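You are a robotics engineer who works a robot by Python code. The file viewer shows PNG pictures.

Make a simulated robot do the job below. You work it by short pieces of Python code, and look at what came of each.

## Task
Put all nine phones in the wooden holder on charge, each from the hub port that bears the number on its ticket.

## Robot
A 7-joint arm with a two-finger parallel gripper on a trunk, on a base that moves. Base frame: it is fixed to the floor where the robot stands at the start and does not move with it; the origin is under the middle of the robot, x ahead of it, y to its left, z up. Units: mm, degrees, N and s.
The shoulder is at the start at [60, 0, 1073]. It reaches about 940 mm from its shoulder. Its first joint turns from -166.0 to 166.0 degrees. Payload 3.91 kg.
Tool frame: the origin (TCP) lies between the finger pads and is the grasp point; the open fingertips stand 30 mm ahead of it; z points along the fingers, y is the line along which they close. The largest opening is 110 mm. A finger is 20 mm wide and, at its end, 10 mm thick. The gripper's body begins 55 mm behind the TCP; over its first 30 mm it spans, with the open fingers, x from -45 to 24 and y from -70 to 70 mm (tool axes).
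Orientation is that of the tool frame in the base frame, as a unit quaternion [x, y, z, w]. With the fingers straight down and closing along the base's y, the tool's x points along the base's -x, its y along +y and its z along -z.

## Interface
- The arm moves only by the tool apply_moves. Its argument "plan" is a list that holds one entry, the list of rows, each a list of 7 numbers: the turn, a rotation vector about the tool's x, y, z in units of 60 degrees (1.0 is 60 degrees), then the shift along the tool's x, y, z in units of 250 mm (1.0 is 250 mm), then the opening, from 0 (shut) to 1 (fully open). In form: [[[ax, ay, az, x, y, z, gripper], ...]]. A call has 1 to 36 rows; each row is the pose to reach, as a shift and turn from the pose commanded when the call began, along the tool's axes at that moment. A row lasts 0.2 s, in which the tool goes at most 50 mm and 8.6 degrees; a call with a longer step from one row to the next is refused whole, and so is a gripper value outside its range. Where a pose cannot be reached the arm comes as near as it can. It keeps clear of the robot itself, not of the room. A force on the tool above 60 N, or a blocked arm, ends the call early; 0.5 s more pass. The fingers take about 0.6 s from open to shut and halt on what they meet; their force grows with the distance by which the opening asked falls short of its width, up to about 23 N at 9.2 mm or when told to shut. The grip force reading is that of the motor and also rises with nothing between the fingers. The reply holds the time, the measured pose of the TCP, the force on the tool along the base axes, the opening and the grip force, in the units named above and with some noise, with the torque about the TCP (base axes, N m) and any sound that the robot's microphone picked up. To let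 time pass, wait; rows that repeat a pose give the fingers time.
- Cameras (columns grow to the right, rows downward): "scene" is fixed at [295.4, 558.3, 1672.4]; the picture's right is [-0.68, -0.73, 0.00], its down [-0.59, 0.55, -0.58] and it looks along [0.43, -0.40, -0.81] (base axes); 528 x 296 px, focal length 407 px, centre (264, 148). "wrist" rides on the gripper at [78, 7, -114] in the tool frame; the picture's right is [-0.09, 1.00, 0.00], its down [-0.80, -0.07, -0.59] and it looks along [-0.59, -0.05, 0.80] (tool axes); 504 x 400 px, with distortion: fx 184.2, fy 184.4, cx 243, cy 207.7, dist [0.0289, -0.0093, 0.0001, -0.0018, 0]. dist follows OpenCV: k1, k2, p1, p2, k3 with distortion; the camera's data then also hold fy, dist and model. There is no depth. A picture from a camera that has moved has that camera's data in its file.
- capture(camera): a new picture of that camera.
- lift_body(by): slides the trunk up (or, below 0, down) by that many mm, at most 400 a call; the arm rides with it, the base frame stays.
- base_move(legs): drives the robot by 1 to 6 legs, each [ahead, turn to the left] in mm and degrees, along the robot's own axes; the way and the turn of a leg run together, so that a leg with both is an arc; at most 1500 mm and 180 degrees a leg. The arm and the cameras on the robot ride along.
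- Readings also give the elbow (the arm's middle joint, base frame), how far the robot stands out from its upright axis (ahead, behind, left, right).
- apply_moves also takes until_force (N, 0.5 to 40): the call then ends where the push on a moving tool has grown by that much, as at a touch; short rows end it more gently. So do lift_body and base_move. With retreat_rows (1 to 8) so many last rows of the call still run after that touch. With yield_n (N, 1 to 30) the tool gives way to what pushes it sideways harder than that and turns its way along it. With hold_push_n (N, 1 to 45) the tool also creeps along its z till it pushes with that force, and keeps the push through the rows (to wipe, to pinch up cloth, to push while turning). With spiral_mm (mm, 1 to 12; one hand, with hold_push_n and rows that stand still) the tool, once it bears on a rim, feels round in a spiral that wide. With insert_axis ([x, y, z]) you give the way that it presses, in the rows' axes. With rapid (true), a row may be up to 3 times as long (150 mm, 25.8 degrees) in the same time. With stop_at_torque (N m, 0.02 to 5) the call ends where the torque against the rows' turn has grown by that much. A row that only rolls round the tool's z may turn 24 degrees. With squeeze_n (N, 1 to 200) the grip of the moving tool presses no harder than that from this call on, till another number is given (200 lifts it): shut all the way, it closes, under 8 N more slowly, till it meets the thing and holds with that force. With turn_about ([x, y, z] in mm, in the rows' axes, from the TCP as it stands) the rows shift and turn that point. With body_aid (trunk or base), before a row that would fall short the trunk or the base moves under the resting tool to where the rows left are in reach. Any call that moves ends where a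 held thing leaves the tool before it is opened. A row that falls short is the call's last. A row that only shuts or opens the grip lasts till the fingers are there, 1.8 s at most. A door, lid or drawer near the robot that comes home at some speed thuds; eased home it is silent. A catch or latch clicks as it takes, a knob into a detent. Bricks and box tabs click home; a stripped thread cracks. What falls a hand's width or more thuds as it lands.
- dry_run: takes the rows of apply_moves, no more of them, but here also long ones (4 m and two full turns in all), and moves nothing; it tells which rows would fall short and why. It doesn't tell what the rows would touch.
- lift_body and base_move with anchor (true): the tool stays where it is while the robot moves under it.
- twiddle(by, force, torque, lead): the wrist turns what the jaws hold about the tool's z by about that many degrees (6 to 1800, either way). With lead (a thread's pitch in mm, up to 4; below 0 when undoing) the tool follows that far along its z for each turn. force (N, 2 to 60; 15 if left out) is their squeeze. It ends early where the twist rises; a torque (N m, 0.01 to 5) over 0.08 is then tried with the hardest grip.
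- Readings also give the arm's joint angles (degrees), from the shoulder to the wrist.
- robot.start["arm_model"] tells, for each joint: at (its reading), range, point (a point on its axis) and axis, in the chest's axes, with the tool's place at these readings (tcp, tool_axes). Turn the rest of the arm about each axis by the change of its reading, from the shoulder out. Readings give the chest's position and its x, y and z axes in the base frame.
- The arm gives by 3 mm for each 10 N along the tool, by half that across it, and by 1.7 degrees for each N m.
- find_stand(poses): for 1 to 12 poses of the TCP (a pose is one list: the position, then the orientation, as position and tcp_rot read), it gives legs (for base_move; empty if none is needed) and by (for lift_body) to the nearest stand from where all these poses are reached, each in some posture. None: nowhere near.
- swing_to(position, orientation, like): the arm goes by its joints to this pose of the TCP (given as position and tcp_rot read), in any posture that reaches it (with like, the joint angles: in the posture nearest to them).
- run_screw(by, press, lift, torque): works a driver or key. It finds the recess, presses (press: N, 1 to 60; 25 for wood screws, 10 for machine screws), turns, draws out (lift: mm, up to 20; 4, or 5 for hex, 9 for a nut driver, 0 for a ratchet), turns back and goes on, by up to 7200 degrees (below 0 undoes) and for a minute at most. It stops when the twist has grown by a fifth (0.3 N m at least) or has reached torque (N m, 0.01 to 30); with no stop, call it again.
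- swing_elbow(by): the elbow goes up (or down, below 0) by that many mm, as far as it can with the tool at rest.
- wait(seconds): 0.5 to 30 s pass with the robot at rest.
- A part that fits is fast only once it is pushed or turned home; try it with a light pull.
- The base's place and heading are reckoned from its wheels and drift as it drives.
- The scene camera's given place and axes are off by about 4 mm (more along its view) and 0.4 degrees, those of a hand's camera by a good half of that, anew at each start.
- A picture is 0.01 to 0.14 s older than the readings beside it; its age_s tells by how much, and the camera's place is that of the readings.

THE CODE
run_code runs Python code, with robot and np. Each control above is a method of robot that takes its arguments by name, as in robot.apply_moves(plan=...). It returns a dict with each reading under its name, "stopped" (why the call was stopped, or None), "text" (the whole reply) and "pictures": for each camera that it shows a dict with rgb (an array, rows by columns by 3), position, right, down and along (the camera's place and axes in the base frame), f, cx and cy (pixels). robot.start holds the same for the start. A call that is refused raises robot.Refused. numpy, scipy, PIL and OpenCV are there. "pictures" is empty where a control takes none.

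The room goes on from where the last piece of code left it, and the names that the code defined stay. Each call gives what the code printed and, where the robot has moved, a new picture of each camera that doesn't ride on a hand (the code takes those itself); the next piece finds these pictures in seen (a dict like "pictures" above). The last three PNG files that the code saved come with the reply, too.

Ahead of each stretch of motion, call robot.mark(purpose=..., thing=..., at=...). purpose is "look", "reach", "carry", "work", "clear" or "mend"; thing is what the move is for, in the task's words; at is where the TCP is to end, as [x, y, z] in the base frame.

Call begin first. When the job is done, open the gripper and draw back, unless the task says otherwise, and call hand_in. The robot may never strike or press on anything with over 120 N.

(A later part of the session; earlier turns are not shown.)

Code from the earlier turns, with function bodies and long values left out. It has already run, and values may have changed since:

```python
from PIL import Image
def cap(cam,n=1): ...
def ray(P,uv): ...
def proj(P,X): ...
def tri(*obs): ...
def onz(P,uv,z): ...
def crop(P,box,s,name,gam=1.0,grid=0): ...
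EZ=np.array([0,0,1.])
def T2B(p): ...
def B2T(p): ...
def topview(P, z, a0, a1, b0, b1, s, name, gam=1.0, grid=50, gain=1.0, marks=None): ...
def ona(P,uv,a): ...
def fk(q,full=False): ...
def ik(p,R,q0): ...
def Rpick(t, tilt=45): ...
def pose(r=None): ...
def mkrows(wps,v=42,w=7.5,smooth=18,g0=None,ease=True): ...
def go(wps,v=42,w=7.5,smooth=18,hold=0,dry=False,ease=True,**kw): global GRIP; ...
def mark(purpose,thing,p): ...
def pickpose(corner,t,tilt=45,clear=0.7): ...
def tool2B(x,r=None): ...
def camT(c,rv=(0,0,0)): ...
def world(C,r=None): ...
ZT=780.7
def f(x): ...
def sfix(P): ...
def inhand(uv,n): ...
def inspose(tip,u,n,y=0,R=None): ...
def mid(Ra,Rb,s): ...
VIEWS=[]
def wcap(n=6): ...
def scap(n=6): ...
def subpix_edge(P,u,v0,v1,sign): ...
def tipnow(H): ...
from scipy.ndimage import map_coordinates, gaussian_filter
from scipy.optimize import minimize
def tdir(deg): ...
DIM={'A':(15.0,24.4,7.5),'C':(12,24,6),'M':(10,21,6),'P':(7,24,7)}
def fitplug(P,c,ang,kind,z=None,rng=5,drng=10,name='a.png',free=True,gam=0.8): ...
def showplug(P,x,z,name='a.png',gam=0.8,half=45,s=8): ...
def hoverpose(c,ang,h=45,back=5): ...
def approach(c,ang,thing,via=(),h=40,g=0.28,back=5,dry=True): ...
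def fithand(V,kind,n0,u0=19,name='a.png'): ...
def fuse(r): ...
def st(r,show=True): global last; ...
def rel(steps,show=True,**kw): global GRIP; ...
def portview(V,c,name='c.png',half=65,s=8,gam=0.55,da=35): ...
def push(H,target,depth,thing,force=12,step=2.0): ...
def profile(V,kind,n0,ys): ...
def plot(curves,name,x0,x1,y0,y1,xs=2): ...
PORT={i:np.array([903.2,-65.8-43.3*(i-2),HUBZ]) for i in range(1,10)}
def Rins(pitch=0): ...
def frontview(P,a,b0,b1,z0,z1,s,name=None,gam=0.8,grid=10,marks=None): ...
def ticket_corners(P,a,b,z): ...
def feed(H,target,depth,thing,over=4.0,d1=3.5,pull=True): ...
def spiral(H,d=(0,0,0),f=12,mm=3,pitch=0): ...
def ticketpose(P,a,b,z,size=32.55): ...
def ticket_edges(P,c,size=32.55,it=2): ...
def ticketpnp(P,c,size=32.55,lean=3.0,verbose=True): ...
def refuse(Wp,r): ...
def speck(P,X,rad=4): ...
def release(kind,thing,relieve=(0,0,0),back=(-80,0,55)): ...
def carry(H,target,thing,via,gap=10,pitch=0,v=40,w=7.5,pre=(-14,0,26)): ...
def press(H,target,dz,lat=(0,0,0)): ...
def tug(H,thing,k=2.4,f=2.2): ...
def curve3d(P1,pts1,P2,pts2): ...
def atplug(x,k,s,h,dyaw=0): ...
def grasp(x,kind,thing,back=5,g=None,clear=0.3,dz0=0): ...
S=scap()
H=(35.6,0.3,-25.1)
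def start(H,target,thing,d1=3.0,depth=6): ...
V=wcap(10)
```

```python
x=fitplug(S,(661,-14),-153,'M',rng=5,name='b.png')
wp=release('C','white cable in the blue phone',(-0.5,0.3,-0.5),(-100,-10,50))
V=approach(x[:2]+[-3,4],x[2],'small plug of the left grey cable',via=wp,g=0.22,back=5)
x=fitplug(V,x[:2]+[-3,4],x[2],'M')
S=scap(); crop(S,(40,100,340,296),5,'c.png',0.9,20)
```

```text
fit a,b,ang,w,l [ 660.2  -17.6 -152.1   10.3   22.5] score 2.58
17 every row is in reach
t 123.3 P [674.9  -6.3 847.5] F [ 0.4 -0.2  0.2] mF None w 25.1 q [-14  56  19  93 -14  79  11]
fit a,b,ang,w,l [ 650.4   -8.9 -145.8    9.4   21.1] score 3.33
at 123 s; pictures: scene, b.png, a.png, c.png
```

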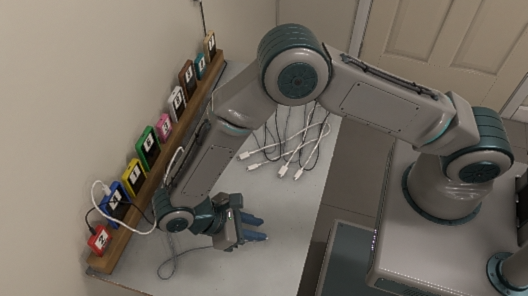

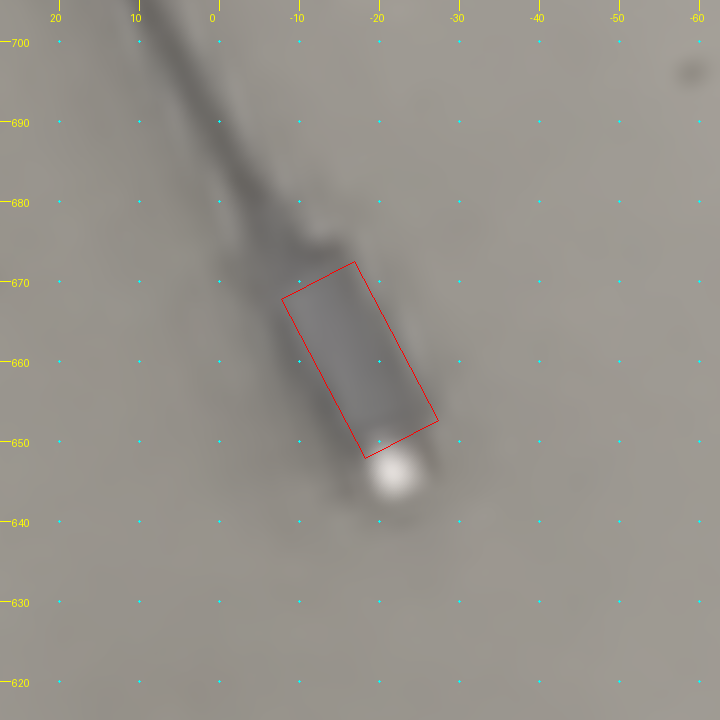

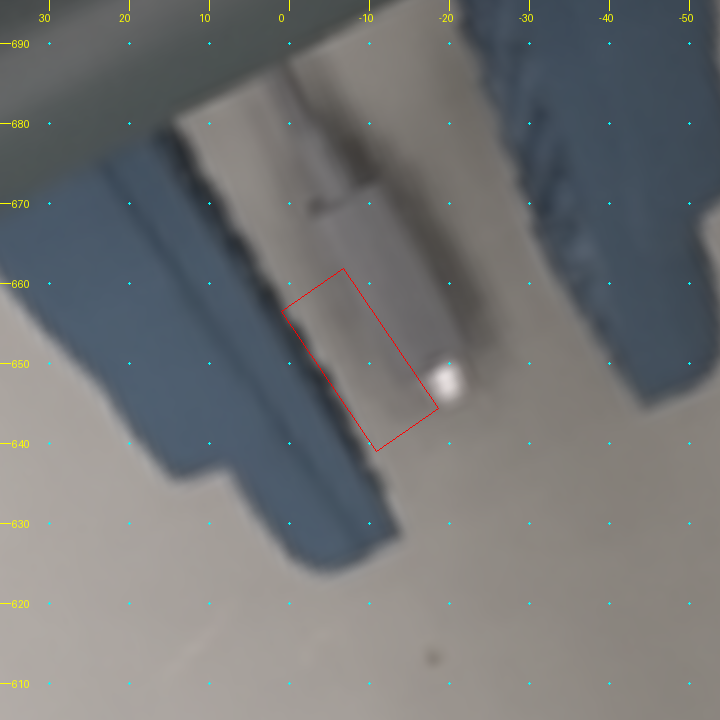

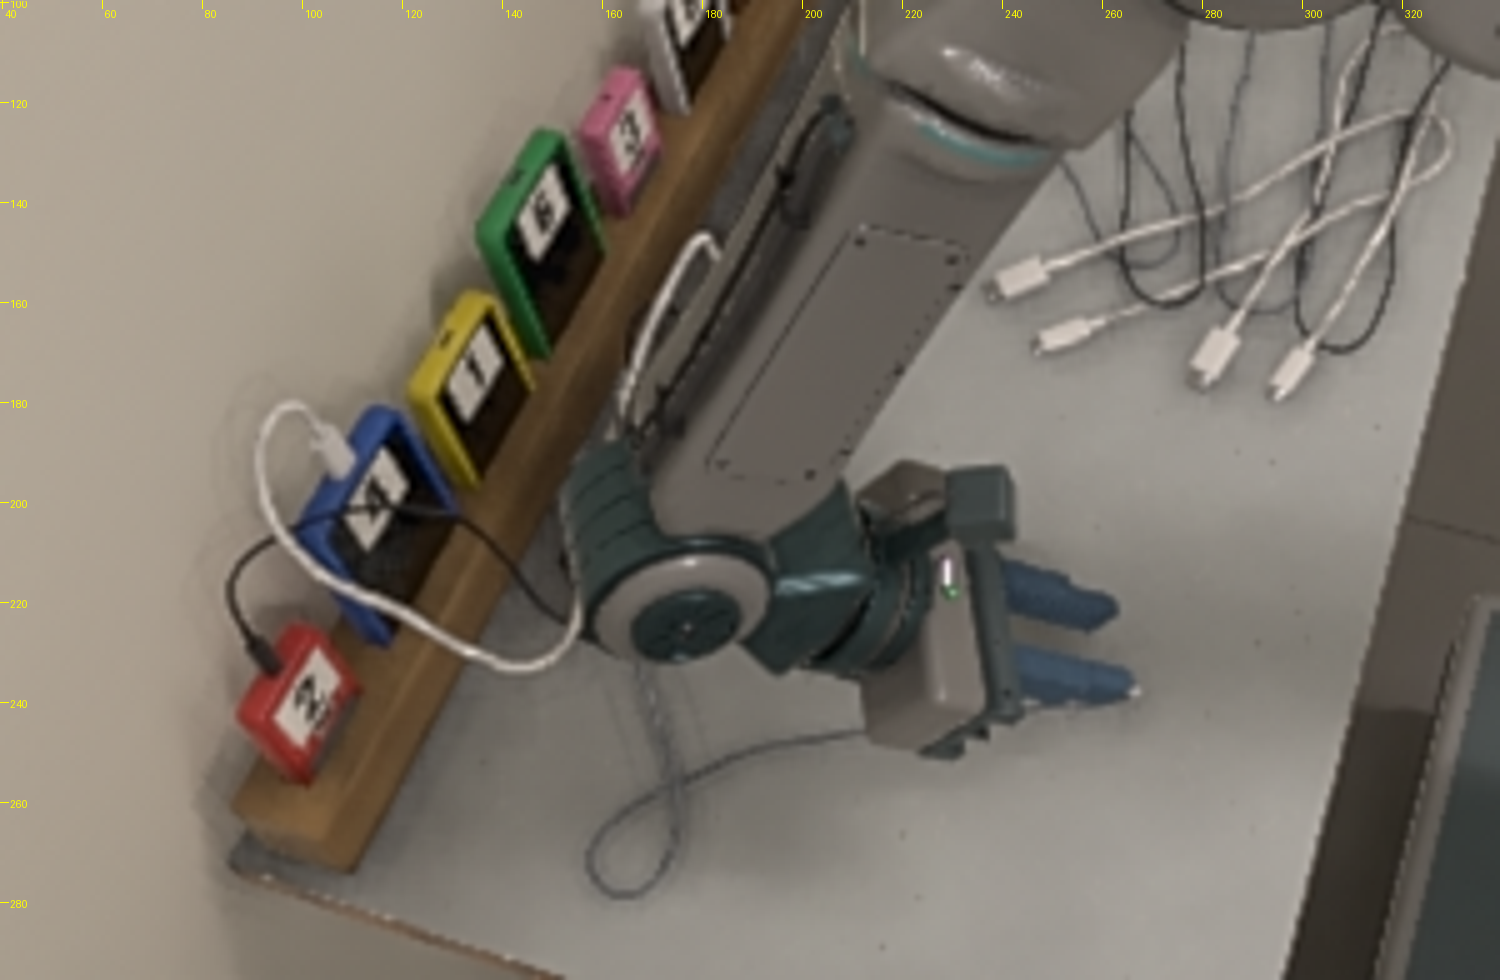

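```python
def fitplug(P,c,ang,kind,z=None,rng=4,drng=10,name='a.png',col=None,gam=0.8):
    w,l,h=DIM[kind]; z=ZT+h*0.75 if z is None else z
    col=col or {'M':'grey','C':'white','P':'black'}.get(kind)
    rgb=np.clip(P['rgb'],1,255); lum=np.sqrt(rgb.mean(2)); tint=(rgb[...,2]-rgb[...,0])/rgb.sum(2)
    im={'grey':np.clip(tint,-0.05,0.02)*60,'white':lum,'black':-lum}[col]; im=gaussian_filter(im,0.3)
    def samp(X):
        uv=proj(P,T2B(X)); return map_coordinates(im,[uv[:,1],uv[:,0]],order=1,mode='nearest')
    e=1.1 if col=='grey' else 0.7
    def score(x):
        t=tdir(x[2]);s=np.cross(EZ,t);C=np.array([x[0],x[1],z]);w_,l_=x[3],x[4];tot=0
        k=np.linspace(-.42,.42,14)[:,None];k2=np.array([-.4,-.33,-.26,.26,.33,.4])[:,None]
        for E,n,wt in [(C+s*w_/2+k*l_*t,s,1),(C-s*w_/2+k*l_*t,-s,1),(C+t*l_/2+k*w_*s,t,.6),(C-t*l_/2+k2*w_*s,-t,.4)]:
            d=(samp(E-n*e)-samp(E+n*e)).mean(); tot+=wt*np.sign(d)*np.sqrt(abs(d)+1e-4)
        return tot-0.03*((w_-w)**2+(l_-l)**2)
    cand=[(score([c[0]+da,c[1]+db,ang+dd,w,l]),[c[0]+da,c[1]+db,ang+dd,w,l]) for da in np.arange(-rng,rng+.1,1.25) for db in np.arange(-rng,rng+.1,1.25) for dd in np.arange(-drng,drng+.1,5)]
    cand.sort(key=lambda k:-k[0]);best=None
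    for s_,x0 in cand[:3]:
        o=minimize(lambda x:-score(x),x0,method='Nelder-Mead',options=dict(initial_simplex=np.array(x0)+np.r_[np.zeros((1,5)),np.diag([.6,.6,2,.5,.5])],xatol=.03,fatol=1e-4))
        if best is None or o.fun<best.fun:best=o
    x=best.x; 
    if name: showplug(P,x,z,name,gam)
    print('fit a,b,ang,w,l',x,'score %.2f'%-best.fun); return x
DIM['M']=(9.5,24.5,6.5)
x=fitplug(V,(660,-13),-152,'M')
```

```text
fit a,b,ang,w,l [ 660.6  -12.5 -151.    10.    24. ] score 2.61
at 123 s; pictures: a.png
```

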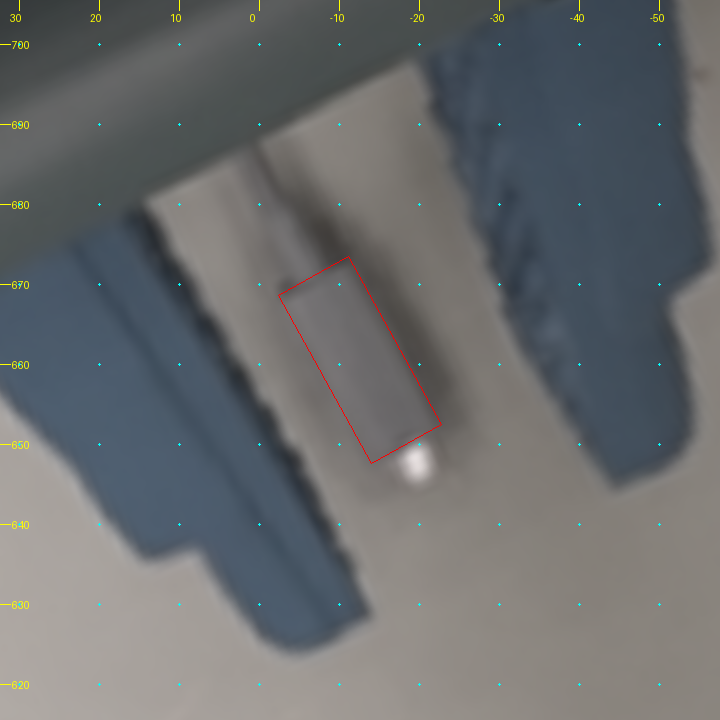

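```python
V=grasp(x,'M','small plug of the left grey cable',back=4.8)
n0=ZT+3.25-pose()[0][2]; print('n',n0); fithand(V,'M',n0); VM1=V
plot([('side',*profile(V,'M',-25,[-3.8,-3.3,3.3,3.8]))]+[('mid',*profile(V,'M',-25,[-1,0,1]))],'b.png',-4,46,0,200)
```

```text
t 124.7 P [678.   -2.9 815. ] F [ 0.2 -1.  -0.9] mF None w 20.8 q [-15  60  18  91 -16  78  10]
t 125.5 P [675.8  -2.8 808.6] F [-0.8 -0.6  2.3] mF None w 15.9 q [-15  61  18  91 -16  77  10]
height over contact -0.3, fz 2.3, up 0.7
t 126.3 P [675.5  -2.9 809.5] F [ 0.2 -0.7  0.1] mF [-0.1 -0.2 -0.3] w 10.0 q [-15  61  18  91 -16  77  10]
n -25.576275545599742
at 126 s; pictures: scene, a.png, b.png
```

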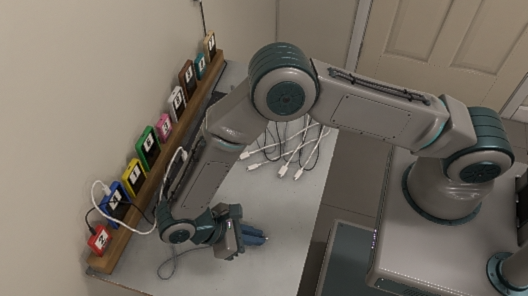

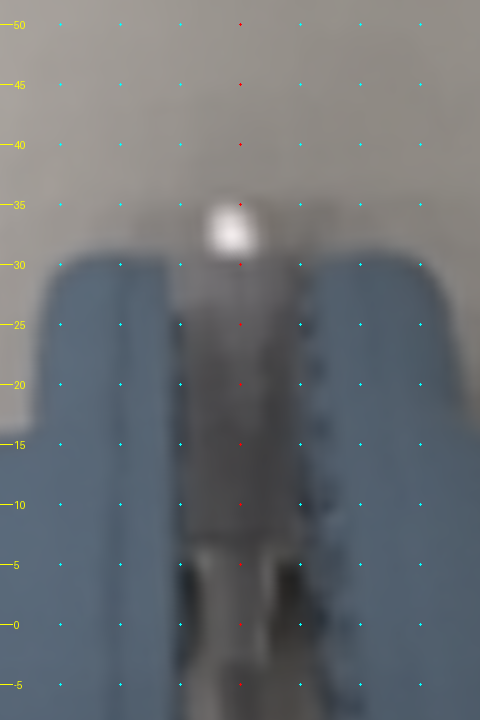

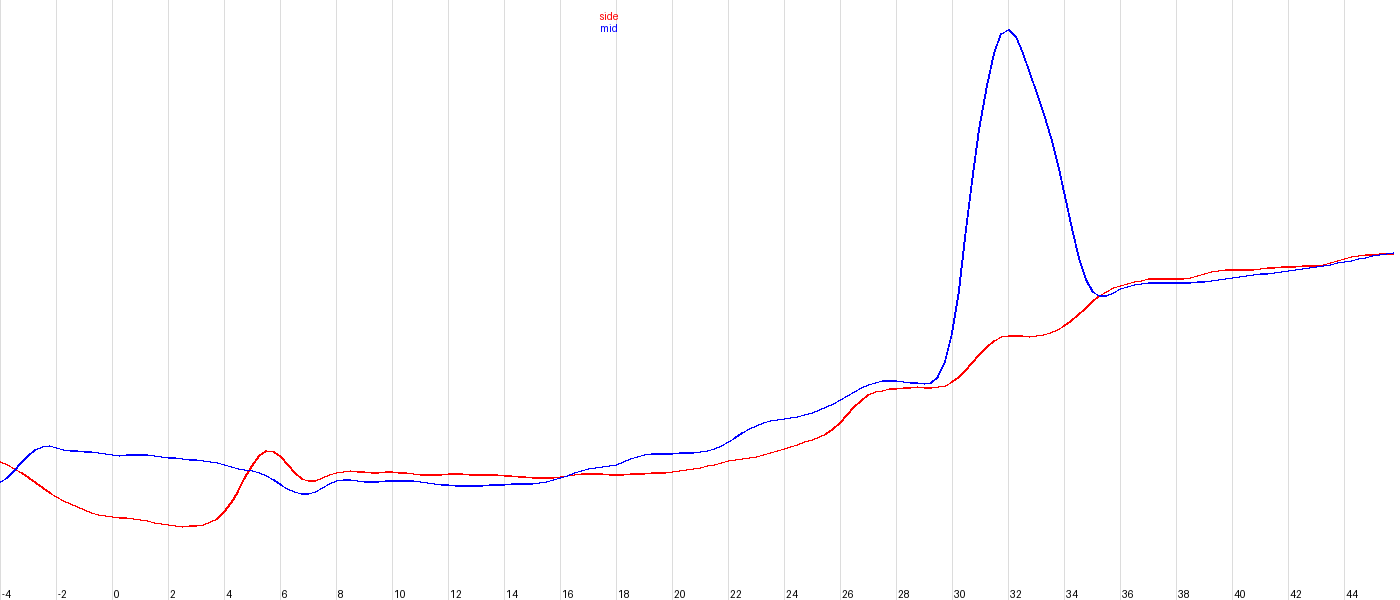

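```python
H=(35.7,0.3,-25.7)
p0,R0=pose()
V=carry(H,[971.5,-36.7,910.7],'small grey plug to the yellow phone, ticket 1',[(p0+[12,3,55],0.03),((810,-25,985),0.65)],gap=7,pitch=1.5,pre=(-14,0,32))
crop(V,(0,0,504,260),3,'a.png',0.8,20)
def phoneview(V,tgt,kind,H,tz):
    I=Image.new('RGB',(1320,720),'black')
    I.paste(portview(V,tgt,None,half=30,s=14,gam=0.8,da=15),(0,0)); I.paste(fithand(V,kind,H[2],name=None),(840,0)); I.save('b.png')
    return ticketpnp(V,[968,tgt[1],tz],lean=0.5)
phoneview(V,[971.5,-36.7,910.7],'M',H,885.5)
plot([('side',*profile(V,'M',-25,[-3.8,-3.3,3.3,3.8]))]+[('mid',*profile(V,'M',-25,[-1,0,1]))],'c.png',-4,46,0,200)
```

```text
16 every row is in reach
t 130.1 P [947.3 -37.2 954. ] F [-1.  -0.2  0.8] mF None w 10.0 q [-34  41 -24 102 -35  -2  56]
tip [972.  -36.9 917.6]
ticket [968.7 -36.5 884.3  -0.2  -0.3  -0.6] n 76 rms 0.08
at 130 s; pictures: scene, a.png, b.png, c.png
```

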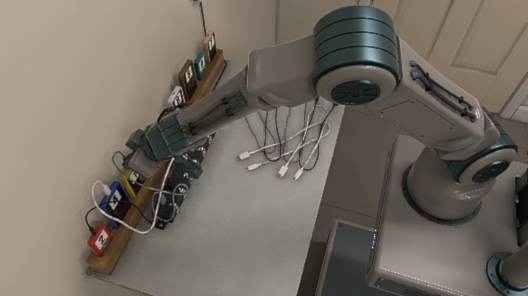

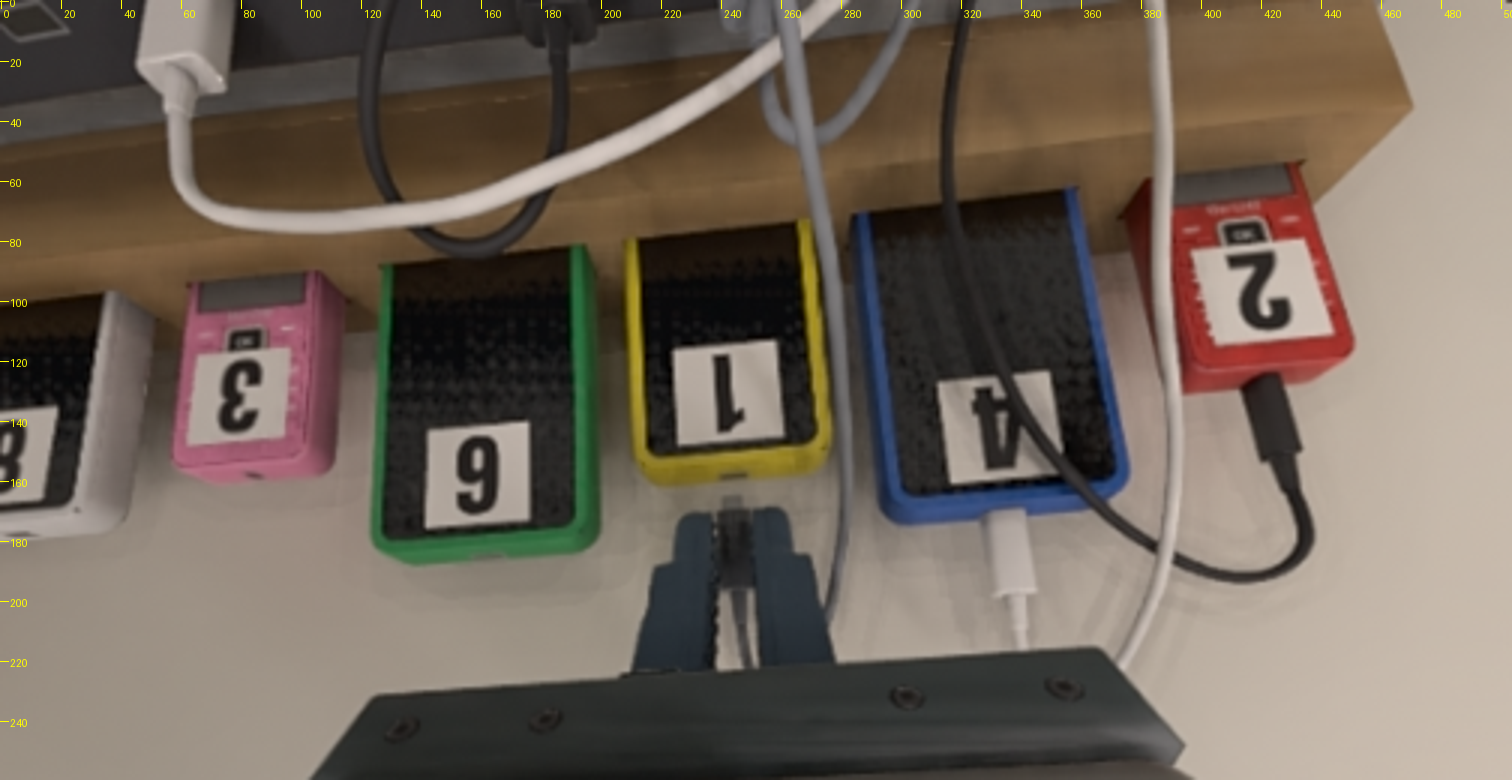

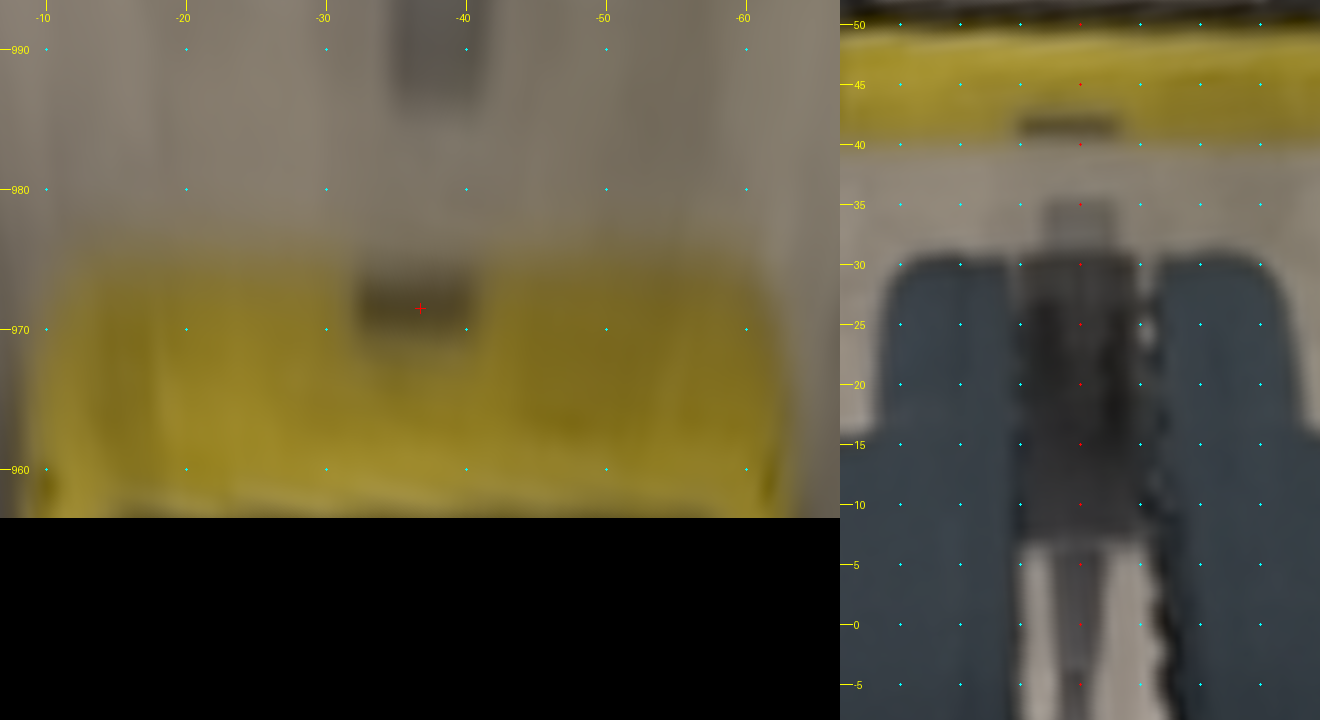

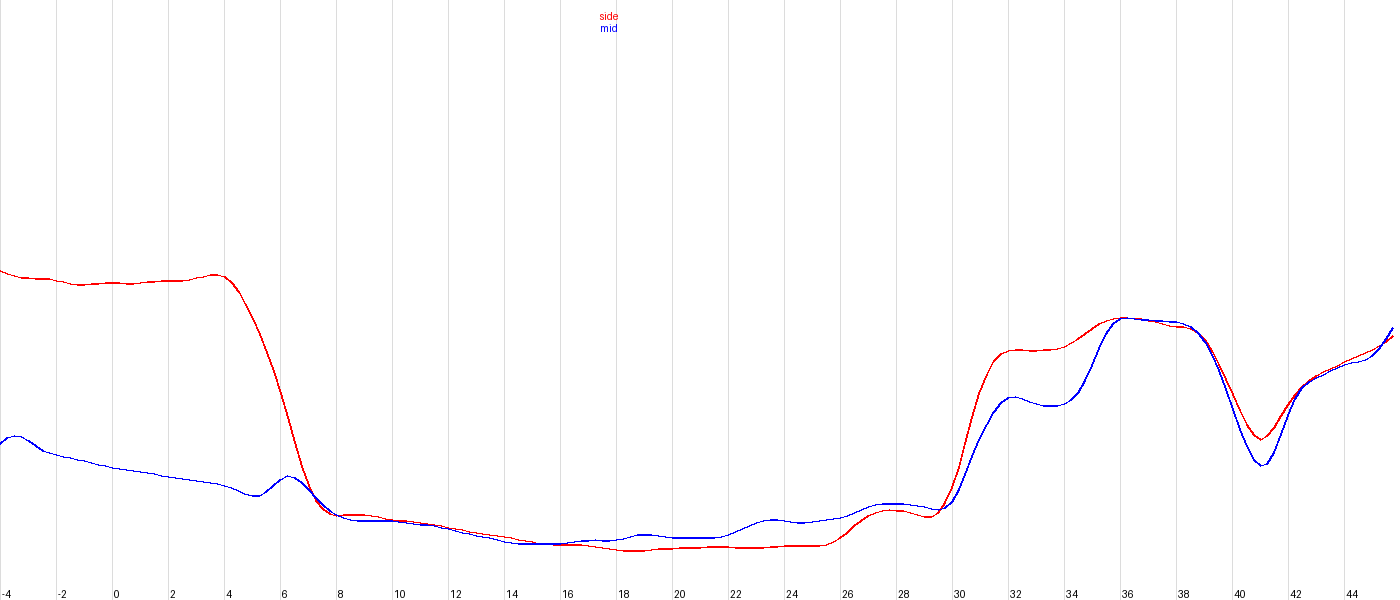

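```python
H=(35.8,0.1,-25.8)
start(H,[970.9,-36.5,910.3],'small grey plug into the yellow phone')
V=wcap(10); crop(V,(222,148,266,182),22,'a.png',0.7,2);ticketpnp(V,[968,-36.5,885],lean=0.5)
```

```text
t 131.3 P [946.1 -36.5 946.4] F [-0.2 -0.7  5.3] mF [ 0.1 -0.4  5.2] w 10.0 q [-36  42 -26 102 -34  -4  57]
start: tip [971.2 -36.5 910.1] depth 0.2
ticket [967.8 -36.6 885.   -0.3  -0.6  -0.8] n 76 rms 0.08
at 131 s; pictures: scene, a.png
```

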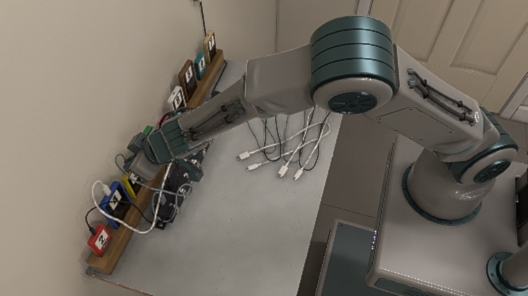

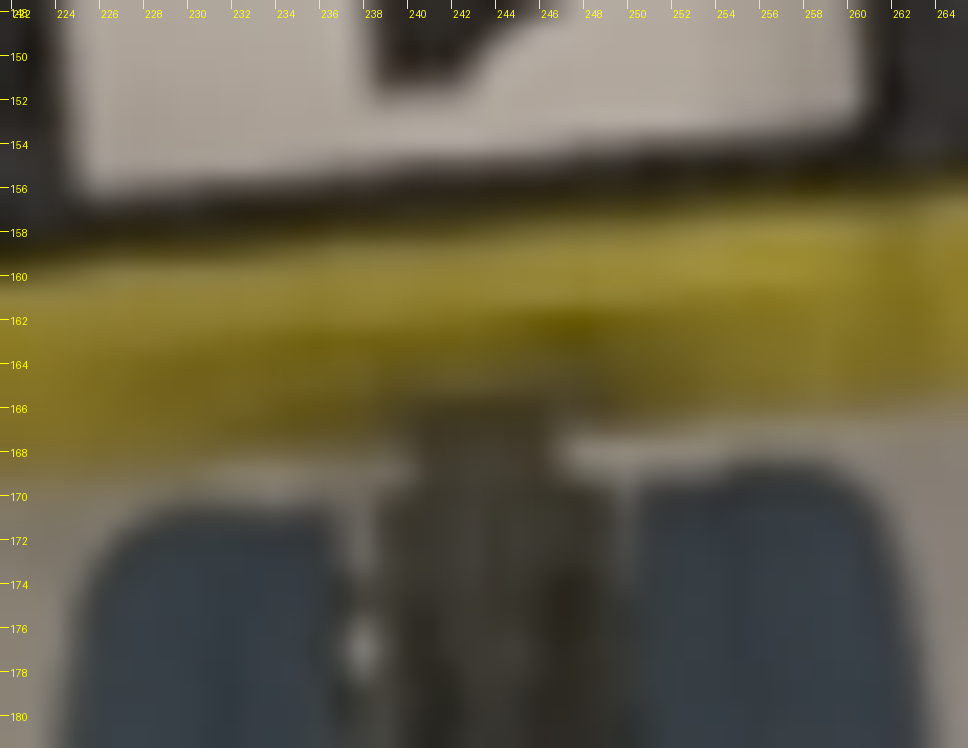

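```python
press(H,[970.9,-36.5,910.3],6.5)
V=wcap(10); crop(V,(205,135,285,205),10,'a.png',0.8,5);ticketpnp(V,[968,-36.5,885],lean=0.5)
```

```text
t 132.4 P [945.4 -36.6 940.6] F [0.6 0.4 8.6] mF [0.3 0.  9.4] w 10.0 q [-37  43 -27 102 -33  -5  57]
    ['heard: snap']
pressed: tip [970.6 -36.5 904.4] depth 5.9
ticket [967.3 -36.8 883.8  -0.2  -1.1  -0.3] n 76 rms 0.08
at 132 s; pictures: scene, a.png
```

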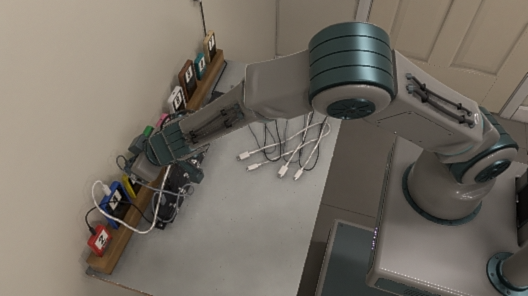

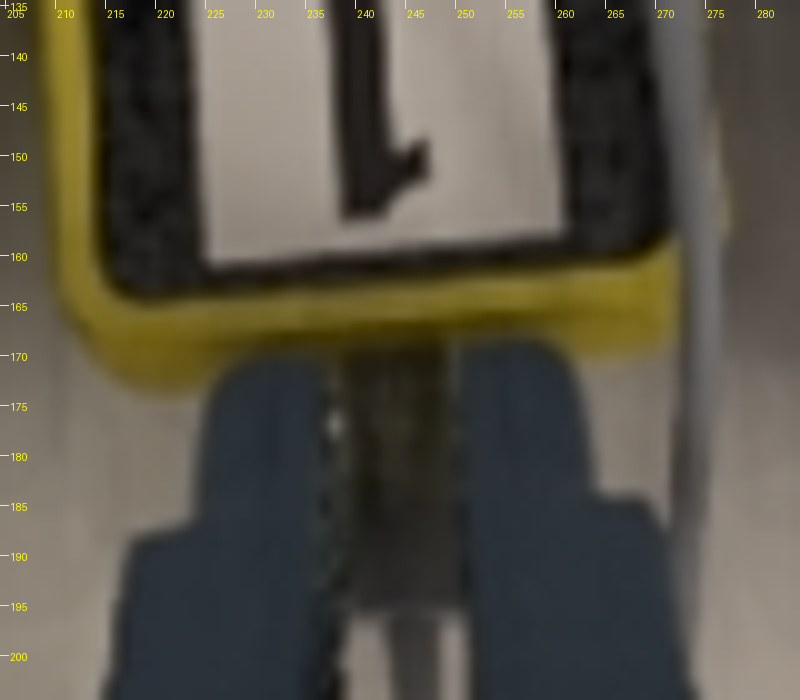

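```python
Vp=V; F=tug(H,'the small plug in the yellow phone',k=1.9,f=2.0)
V=wcap(4); d=np.abs(V['rgb'][150:200,225:262]-Vp['rgb'][150:200,225:262]).mean(); print('picture change',d)
if F[2]<-0.5 and d<4:
    wp=release('M','grey cable in the yellow phone',(-0.3,0,-0.8),(-100,-25,50))
    RV=Rpick((-1,0),0); p0,R0=pose()
    wp+=[(np.array([740,-220,960.]),mid(R0,RV,.7),0.3),(np.array([685,-330,885.]),RV,0.5)]
    mark('reach','cable heap on the right',wp[-1][0]); go(wp)
    V=wcap(12); VP=V
    topview(V,783,540,900,-560,-150,3.6,'a.png',grid=20,gam=0.9)
    S=scap(); crop(S,(40,60,360,296),4.5,'c.png',0.9,20)
```

```text
t 133.3 P [946.6 -37.3 942.3] F [ 0.6  0.6 -0.9] mF [ 0.3 -0.1 -0.6] w 10.0 q [-35  42 -25 102 -34  -3  57]
pull: rose 1.4
picture change 2.250937
t 137.7 P [ 683.1 -331.   885.1] F [0.6 0.3 1. ] mF None w 54.8 q [ 39  31  22 125 -23  28  -1]
at 138 s; pictures: scene, a.png, c.png
```

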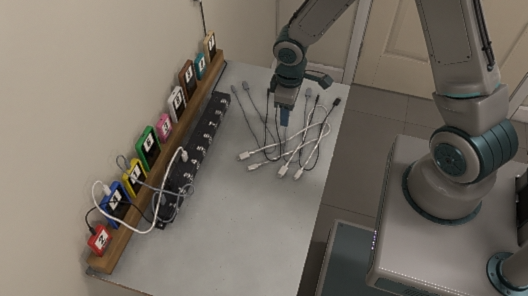

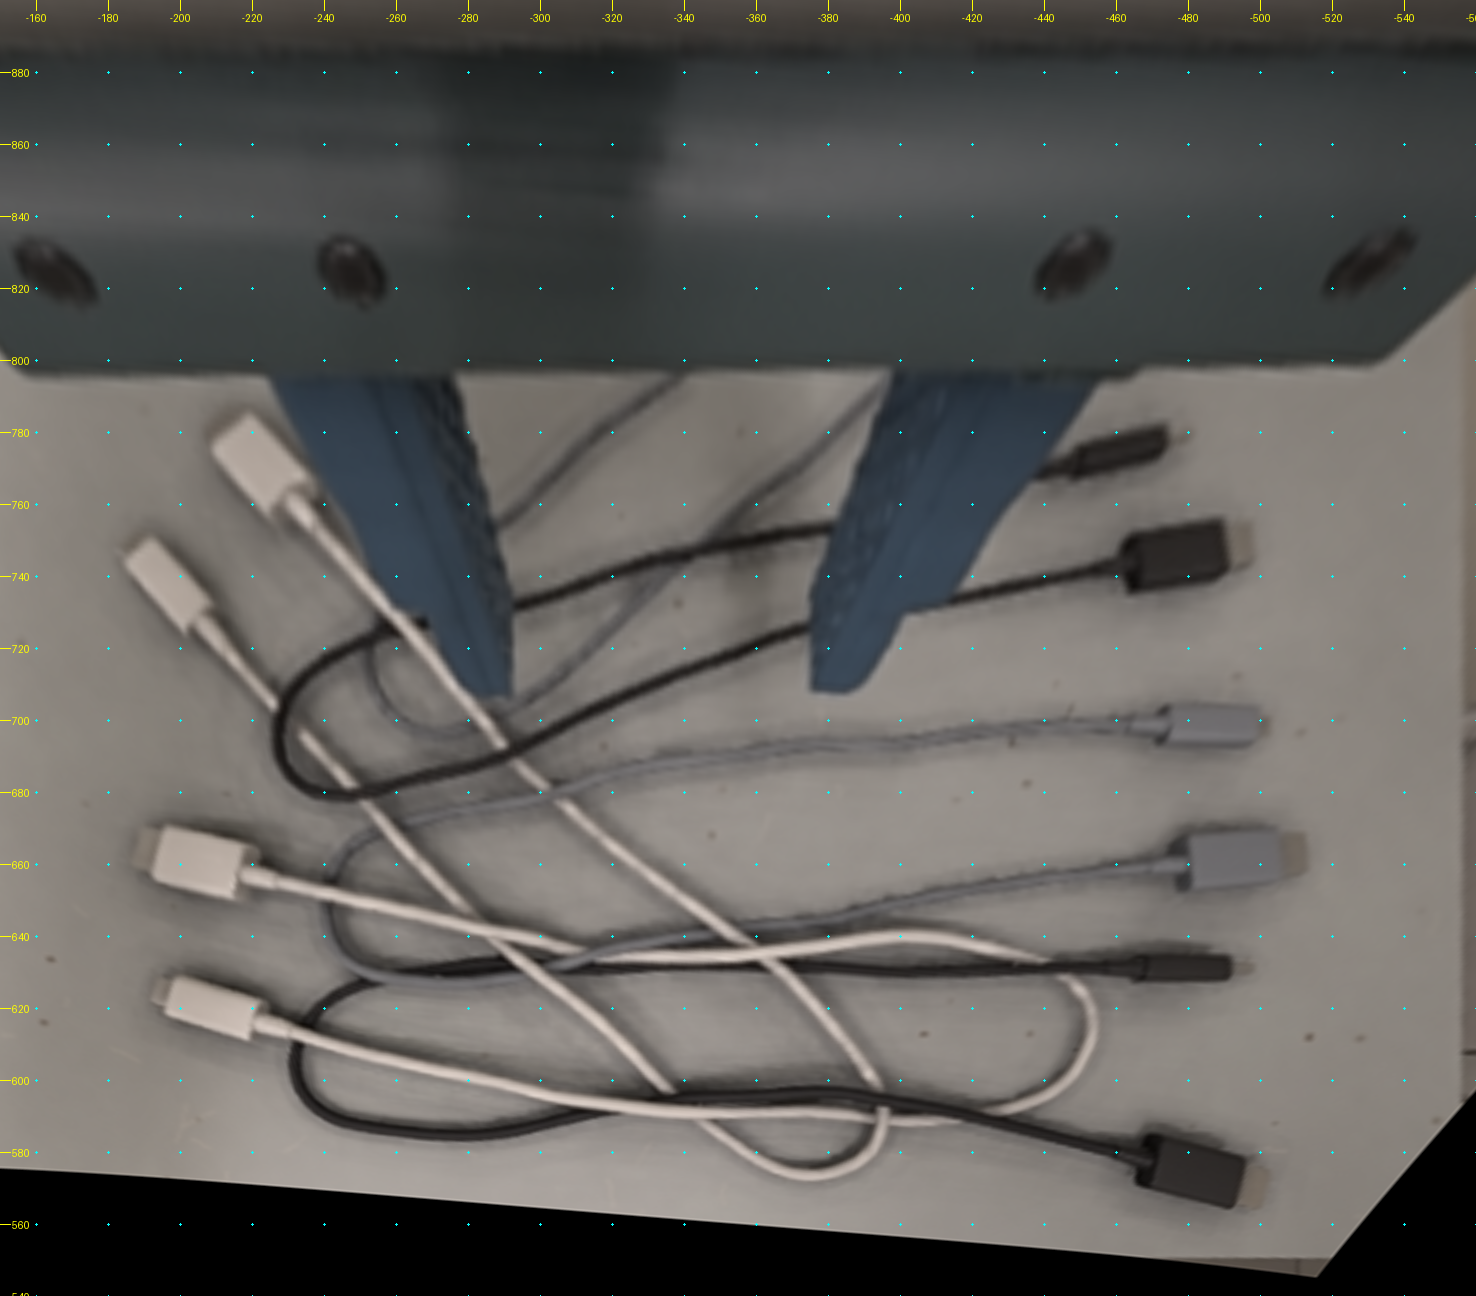

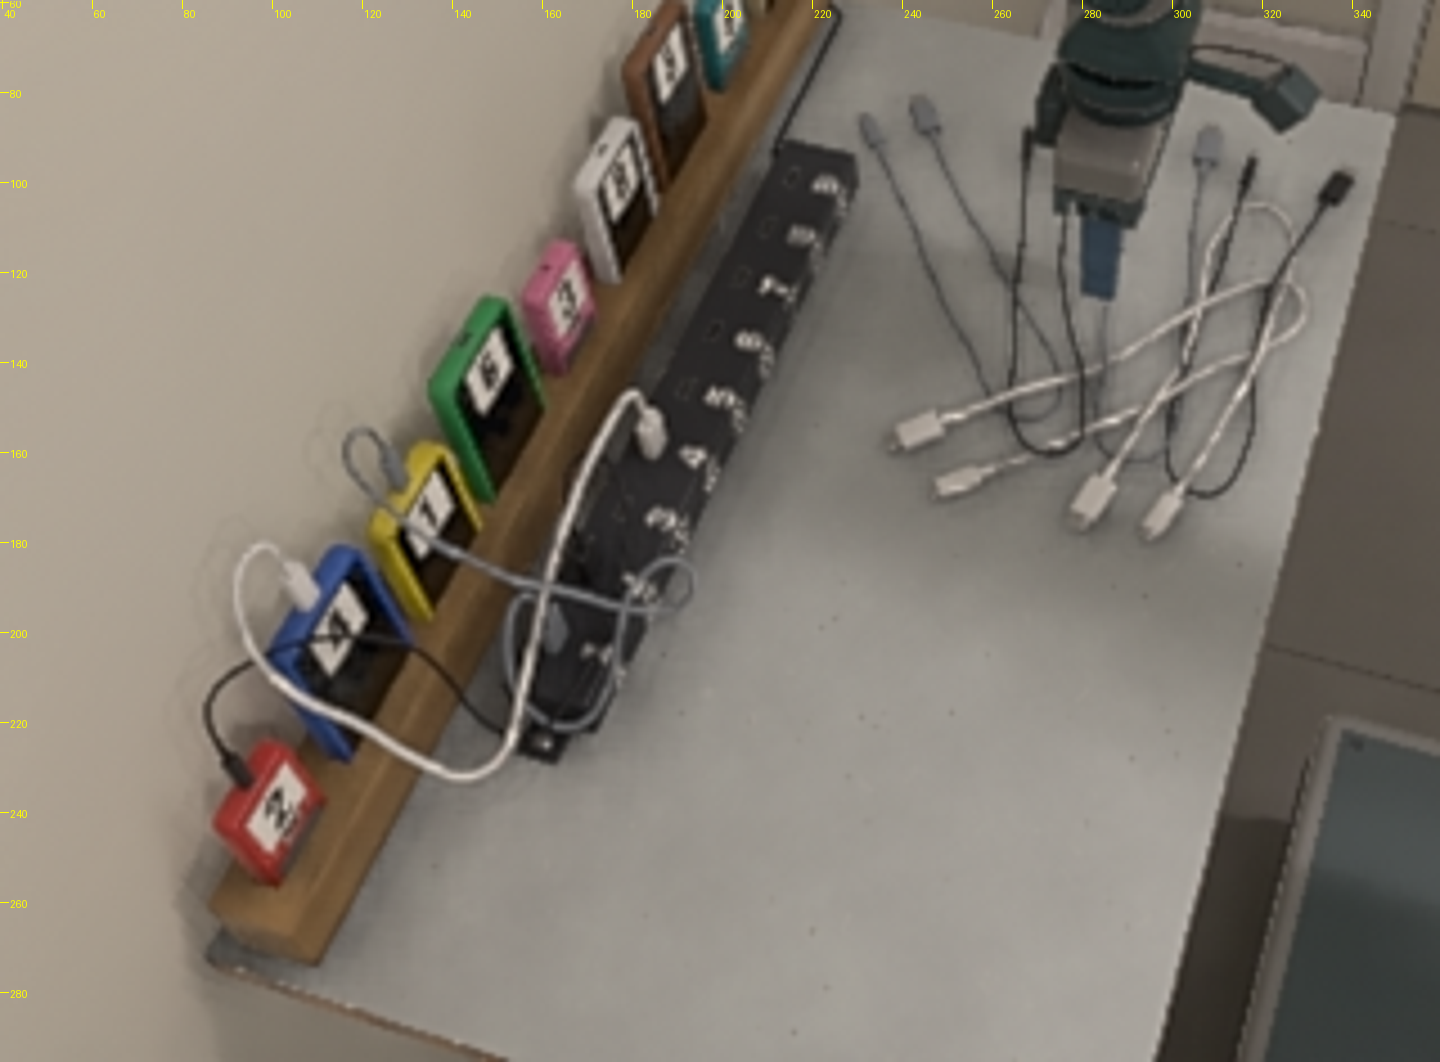

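```python
x=fitplug(VP,(772,-222),48,'A',col='white',name=None)
p0,R0=pose(); p,R=hoverpose(x[:2],x[2],40)
V=approach(x[:2],x[2],'USB plug of the second white cable',via=[((p0+p)/2+[0,0,35],mid(R0,R,.55),0.3)])
x=fitplug(V,x[:2],x[2],'A',col='white')
crop(V,(0,0,504,260),3,'b.png',0.9,20)
```

```text
fit a,b,ang,w,l [ 769.1 -223.2   41.6   15.7   23.8] score 3.78
21 every row is in reach
t 142.3 P [ 757.6 -234.1  849.5] F [0.3 0.5 0.6] mF None w 31.7 q [ 74  68  62 129  63 -11  32]
fit a,b,ang,w,l [ 770.6 -221.5   40.8   15.8   24.2] score 4.42
at 142 s; pictures: scene, a.png, b.png
```

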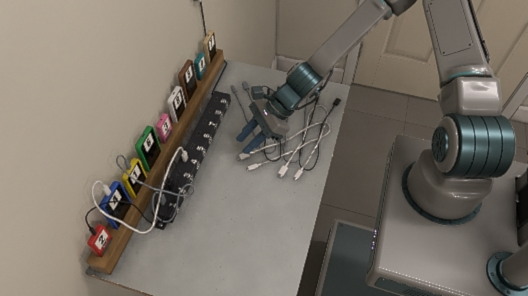

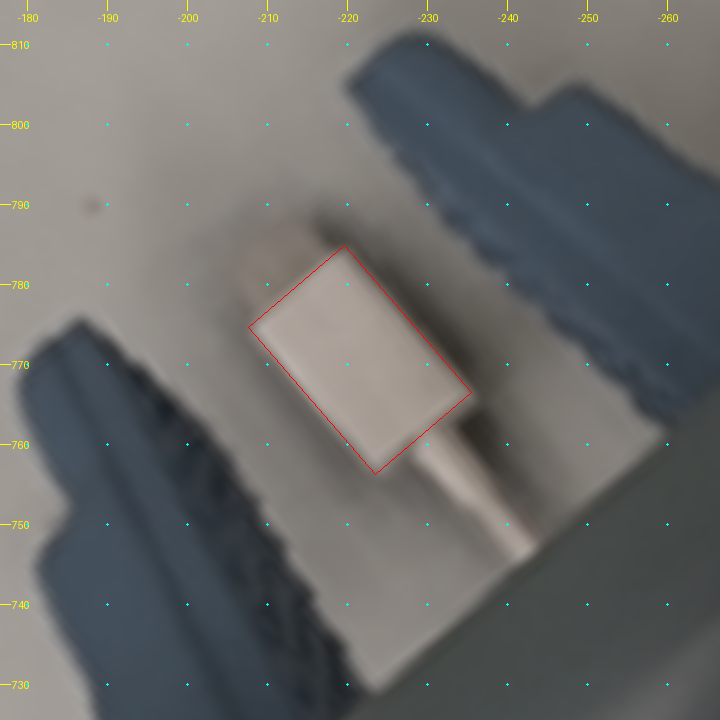

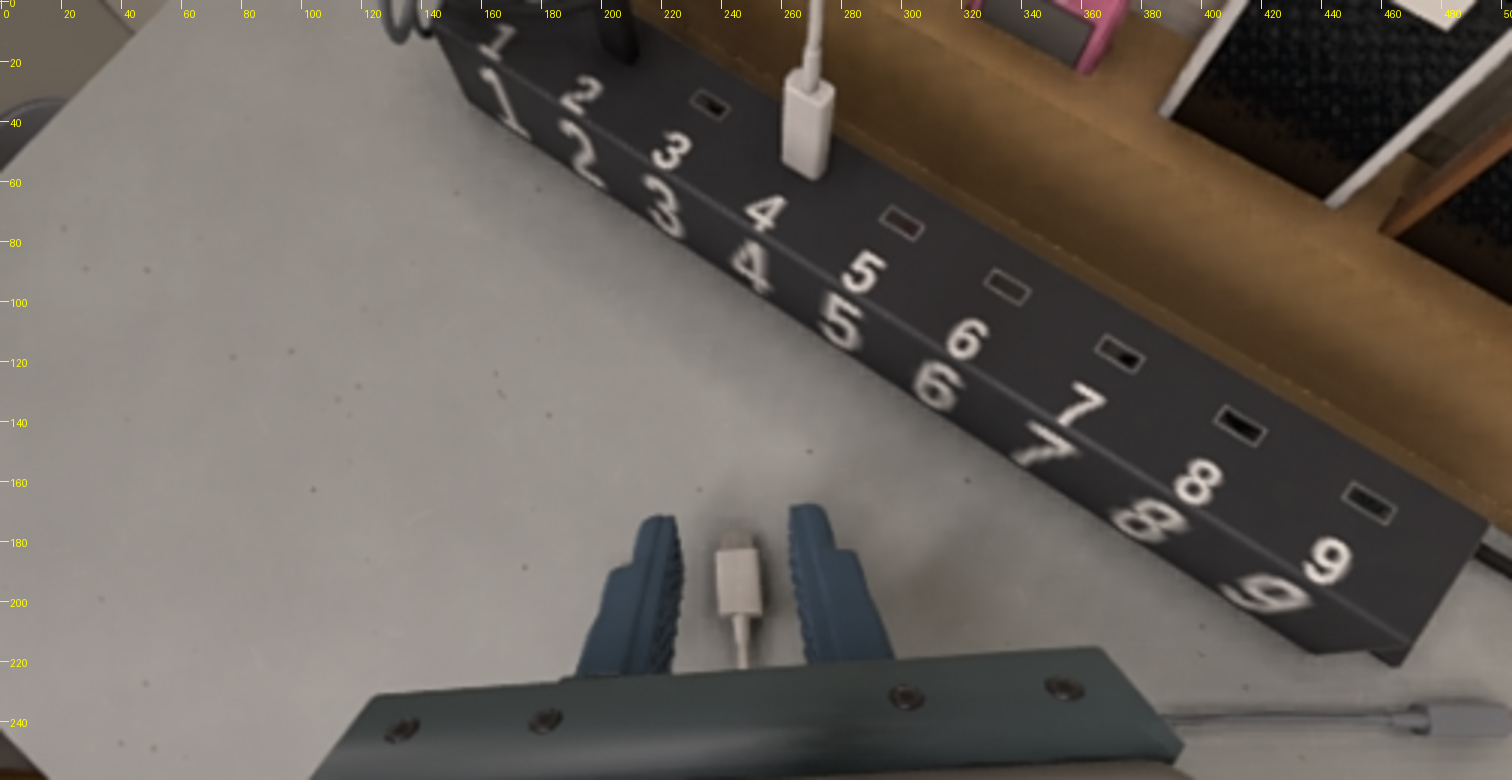

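```python
print('elbow',B2T(last['elbow']))
def held(V,kind):
    w,l,h=DIM[kind]; n0=ZT+h/2-pose()[0][2]; print('n flat',round(n0,2)); return n0
def showheld(V,kind,n0,refs=(),name='b.png'):
    ys={'A':[-5,-4.5,-4,4,4.5,5],'C':[-4.5,-4,-3.5,3.5,4,4.5],'M':[-3.8,-3.3,3.3,3.8],'P':[-2.7,2.7]}[kind]
    plot([('side',*profile(V,kind,-25,ys)),('mid',*profile(V,kind,-25,[-.7,0,.7]))]+[('ref',*profile(Q,kind,-25,ys)) for Q in refs],name,-4,46,0,200)
    P_=Image.open(name).resize((1050,450)); I=Image.new('RGB',(1050+400,600),'white'); I.paste(P_,(400,70)); I.paste(fithand(V,kind,n0-(3.4 if kind=='P' else 0),name=None).resize((400,600)),(0,0)); I.save(name)
V=grasp(x,'A','USB plug of the second white cable',back=5.8)
n0=held(V,'A'); showheld(V,'A',n0)
```

```text
elbow [ 431.4 -520.8 1199.7]
t 143.0 P [ 756.3 -234.4  810.5] F [ 0.3 -0.1  0.1] mF None w 25.6 q [ 75  77  60 128  57 -15  32]
t 143.9 P [ 754.9 -235.5  810.5] F [-0.4 -0.3 -0.2] mF None w 20.8 q [ 75  76  60 128  57 -15  32]
height over contact 1.5, fz -0.2, up -0.7
t 144.8 P [ 753.8 -235.2  810.1] F [0.1 0.8 1.2] mF [0.1 0.7 1.5] w 15.1 q [ 75  77  60 128  57 -15  32]
n flat -25.65
at 145 s; pictures: scene, b.png
```

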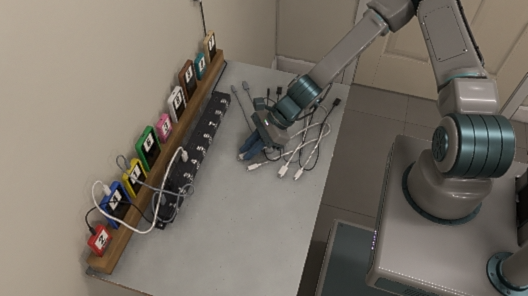

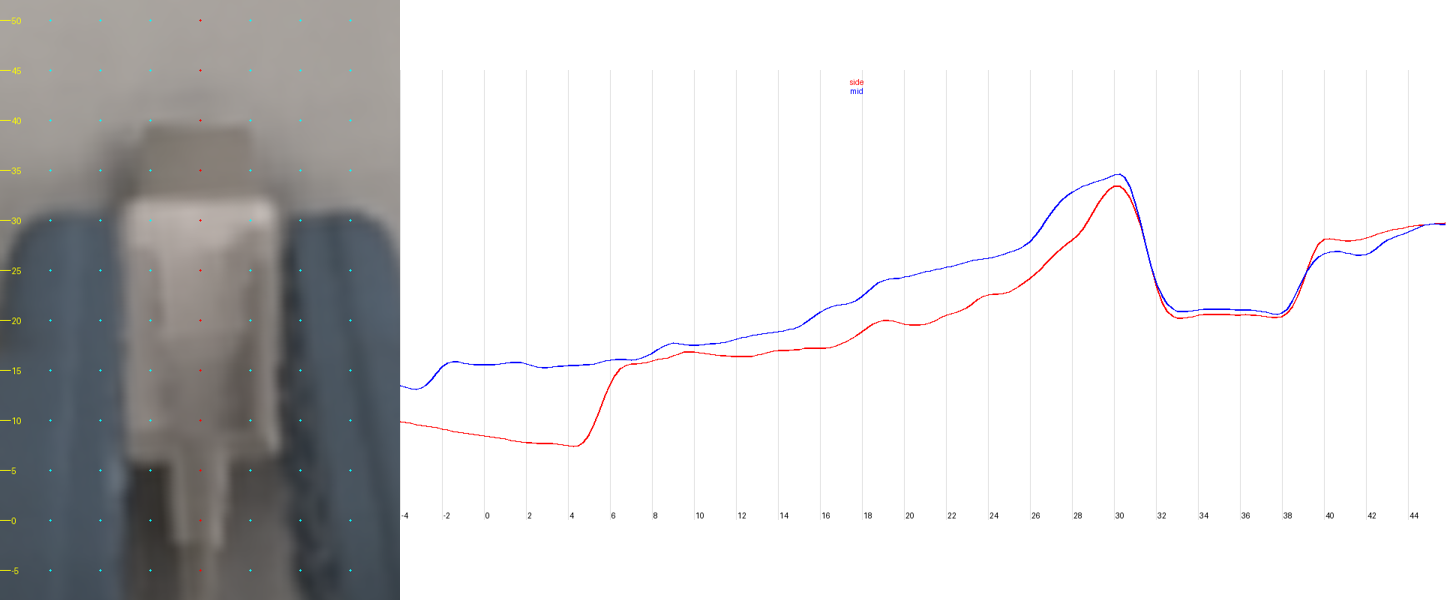

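```python
H=(40.5,0.2,-26.8)
p0,R0=pose()
V=carry(H,PORT[6],'USB plug of the white cable to hub port 6',[(p0+[10,5,42],0.04),((815,-228,890),0.6)],pitch=7)
crop(V,(0,0,504,260),3,'a.png',0.8,20)
def hubview(V,k,H,refs=()):
    showheld(V,'A',H[2],refs,'b.png'); A_=Image.open('b.png'); B_=portview(V,PORT[k],None,half=60,s=8)
    I=Image.new('RGB',(1450,600+456),'white');I.paste(A_,(0,0));I.paste(B_,(0,600));I.save('b.png')
hubview(V,6,H,[VIEWS[9]])
S=scap(); crop(S,(140,60,360,230),6,'c.png',0.9,20)
```

```text
23 every row is in reach
t 149.8 P [ 881.4 -240.1  865.6] F [-0.6 -0.3 -0.4] mF None w 15.1 q [ 19  42  15 115  10 -15 -23]
tip [ 903.2 -240.2  822.2]
at 151 s; pictures: scene, a.png, b.png, c.png
```

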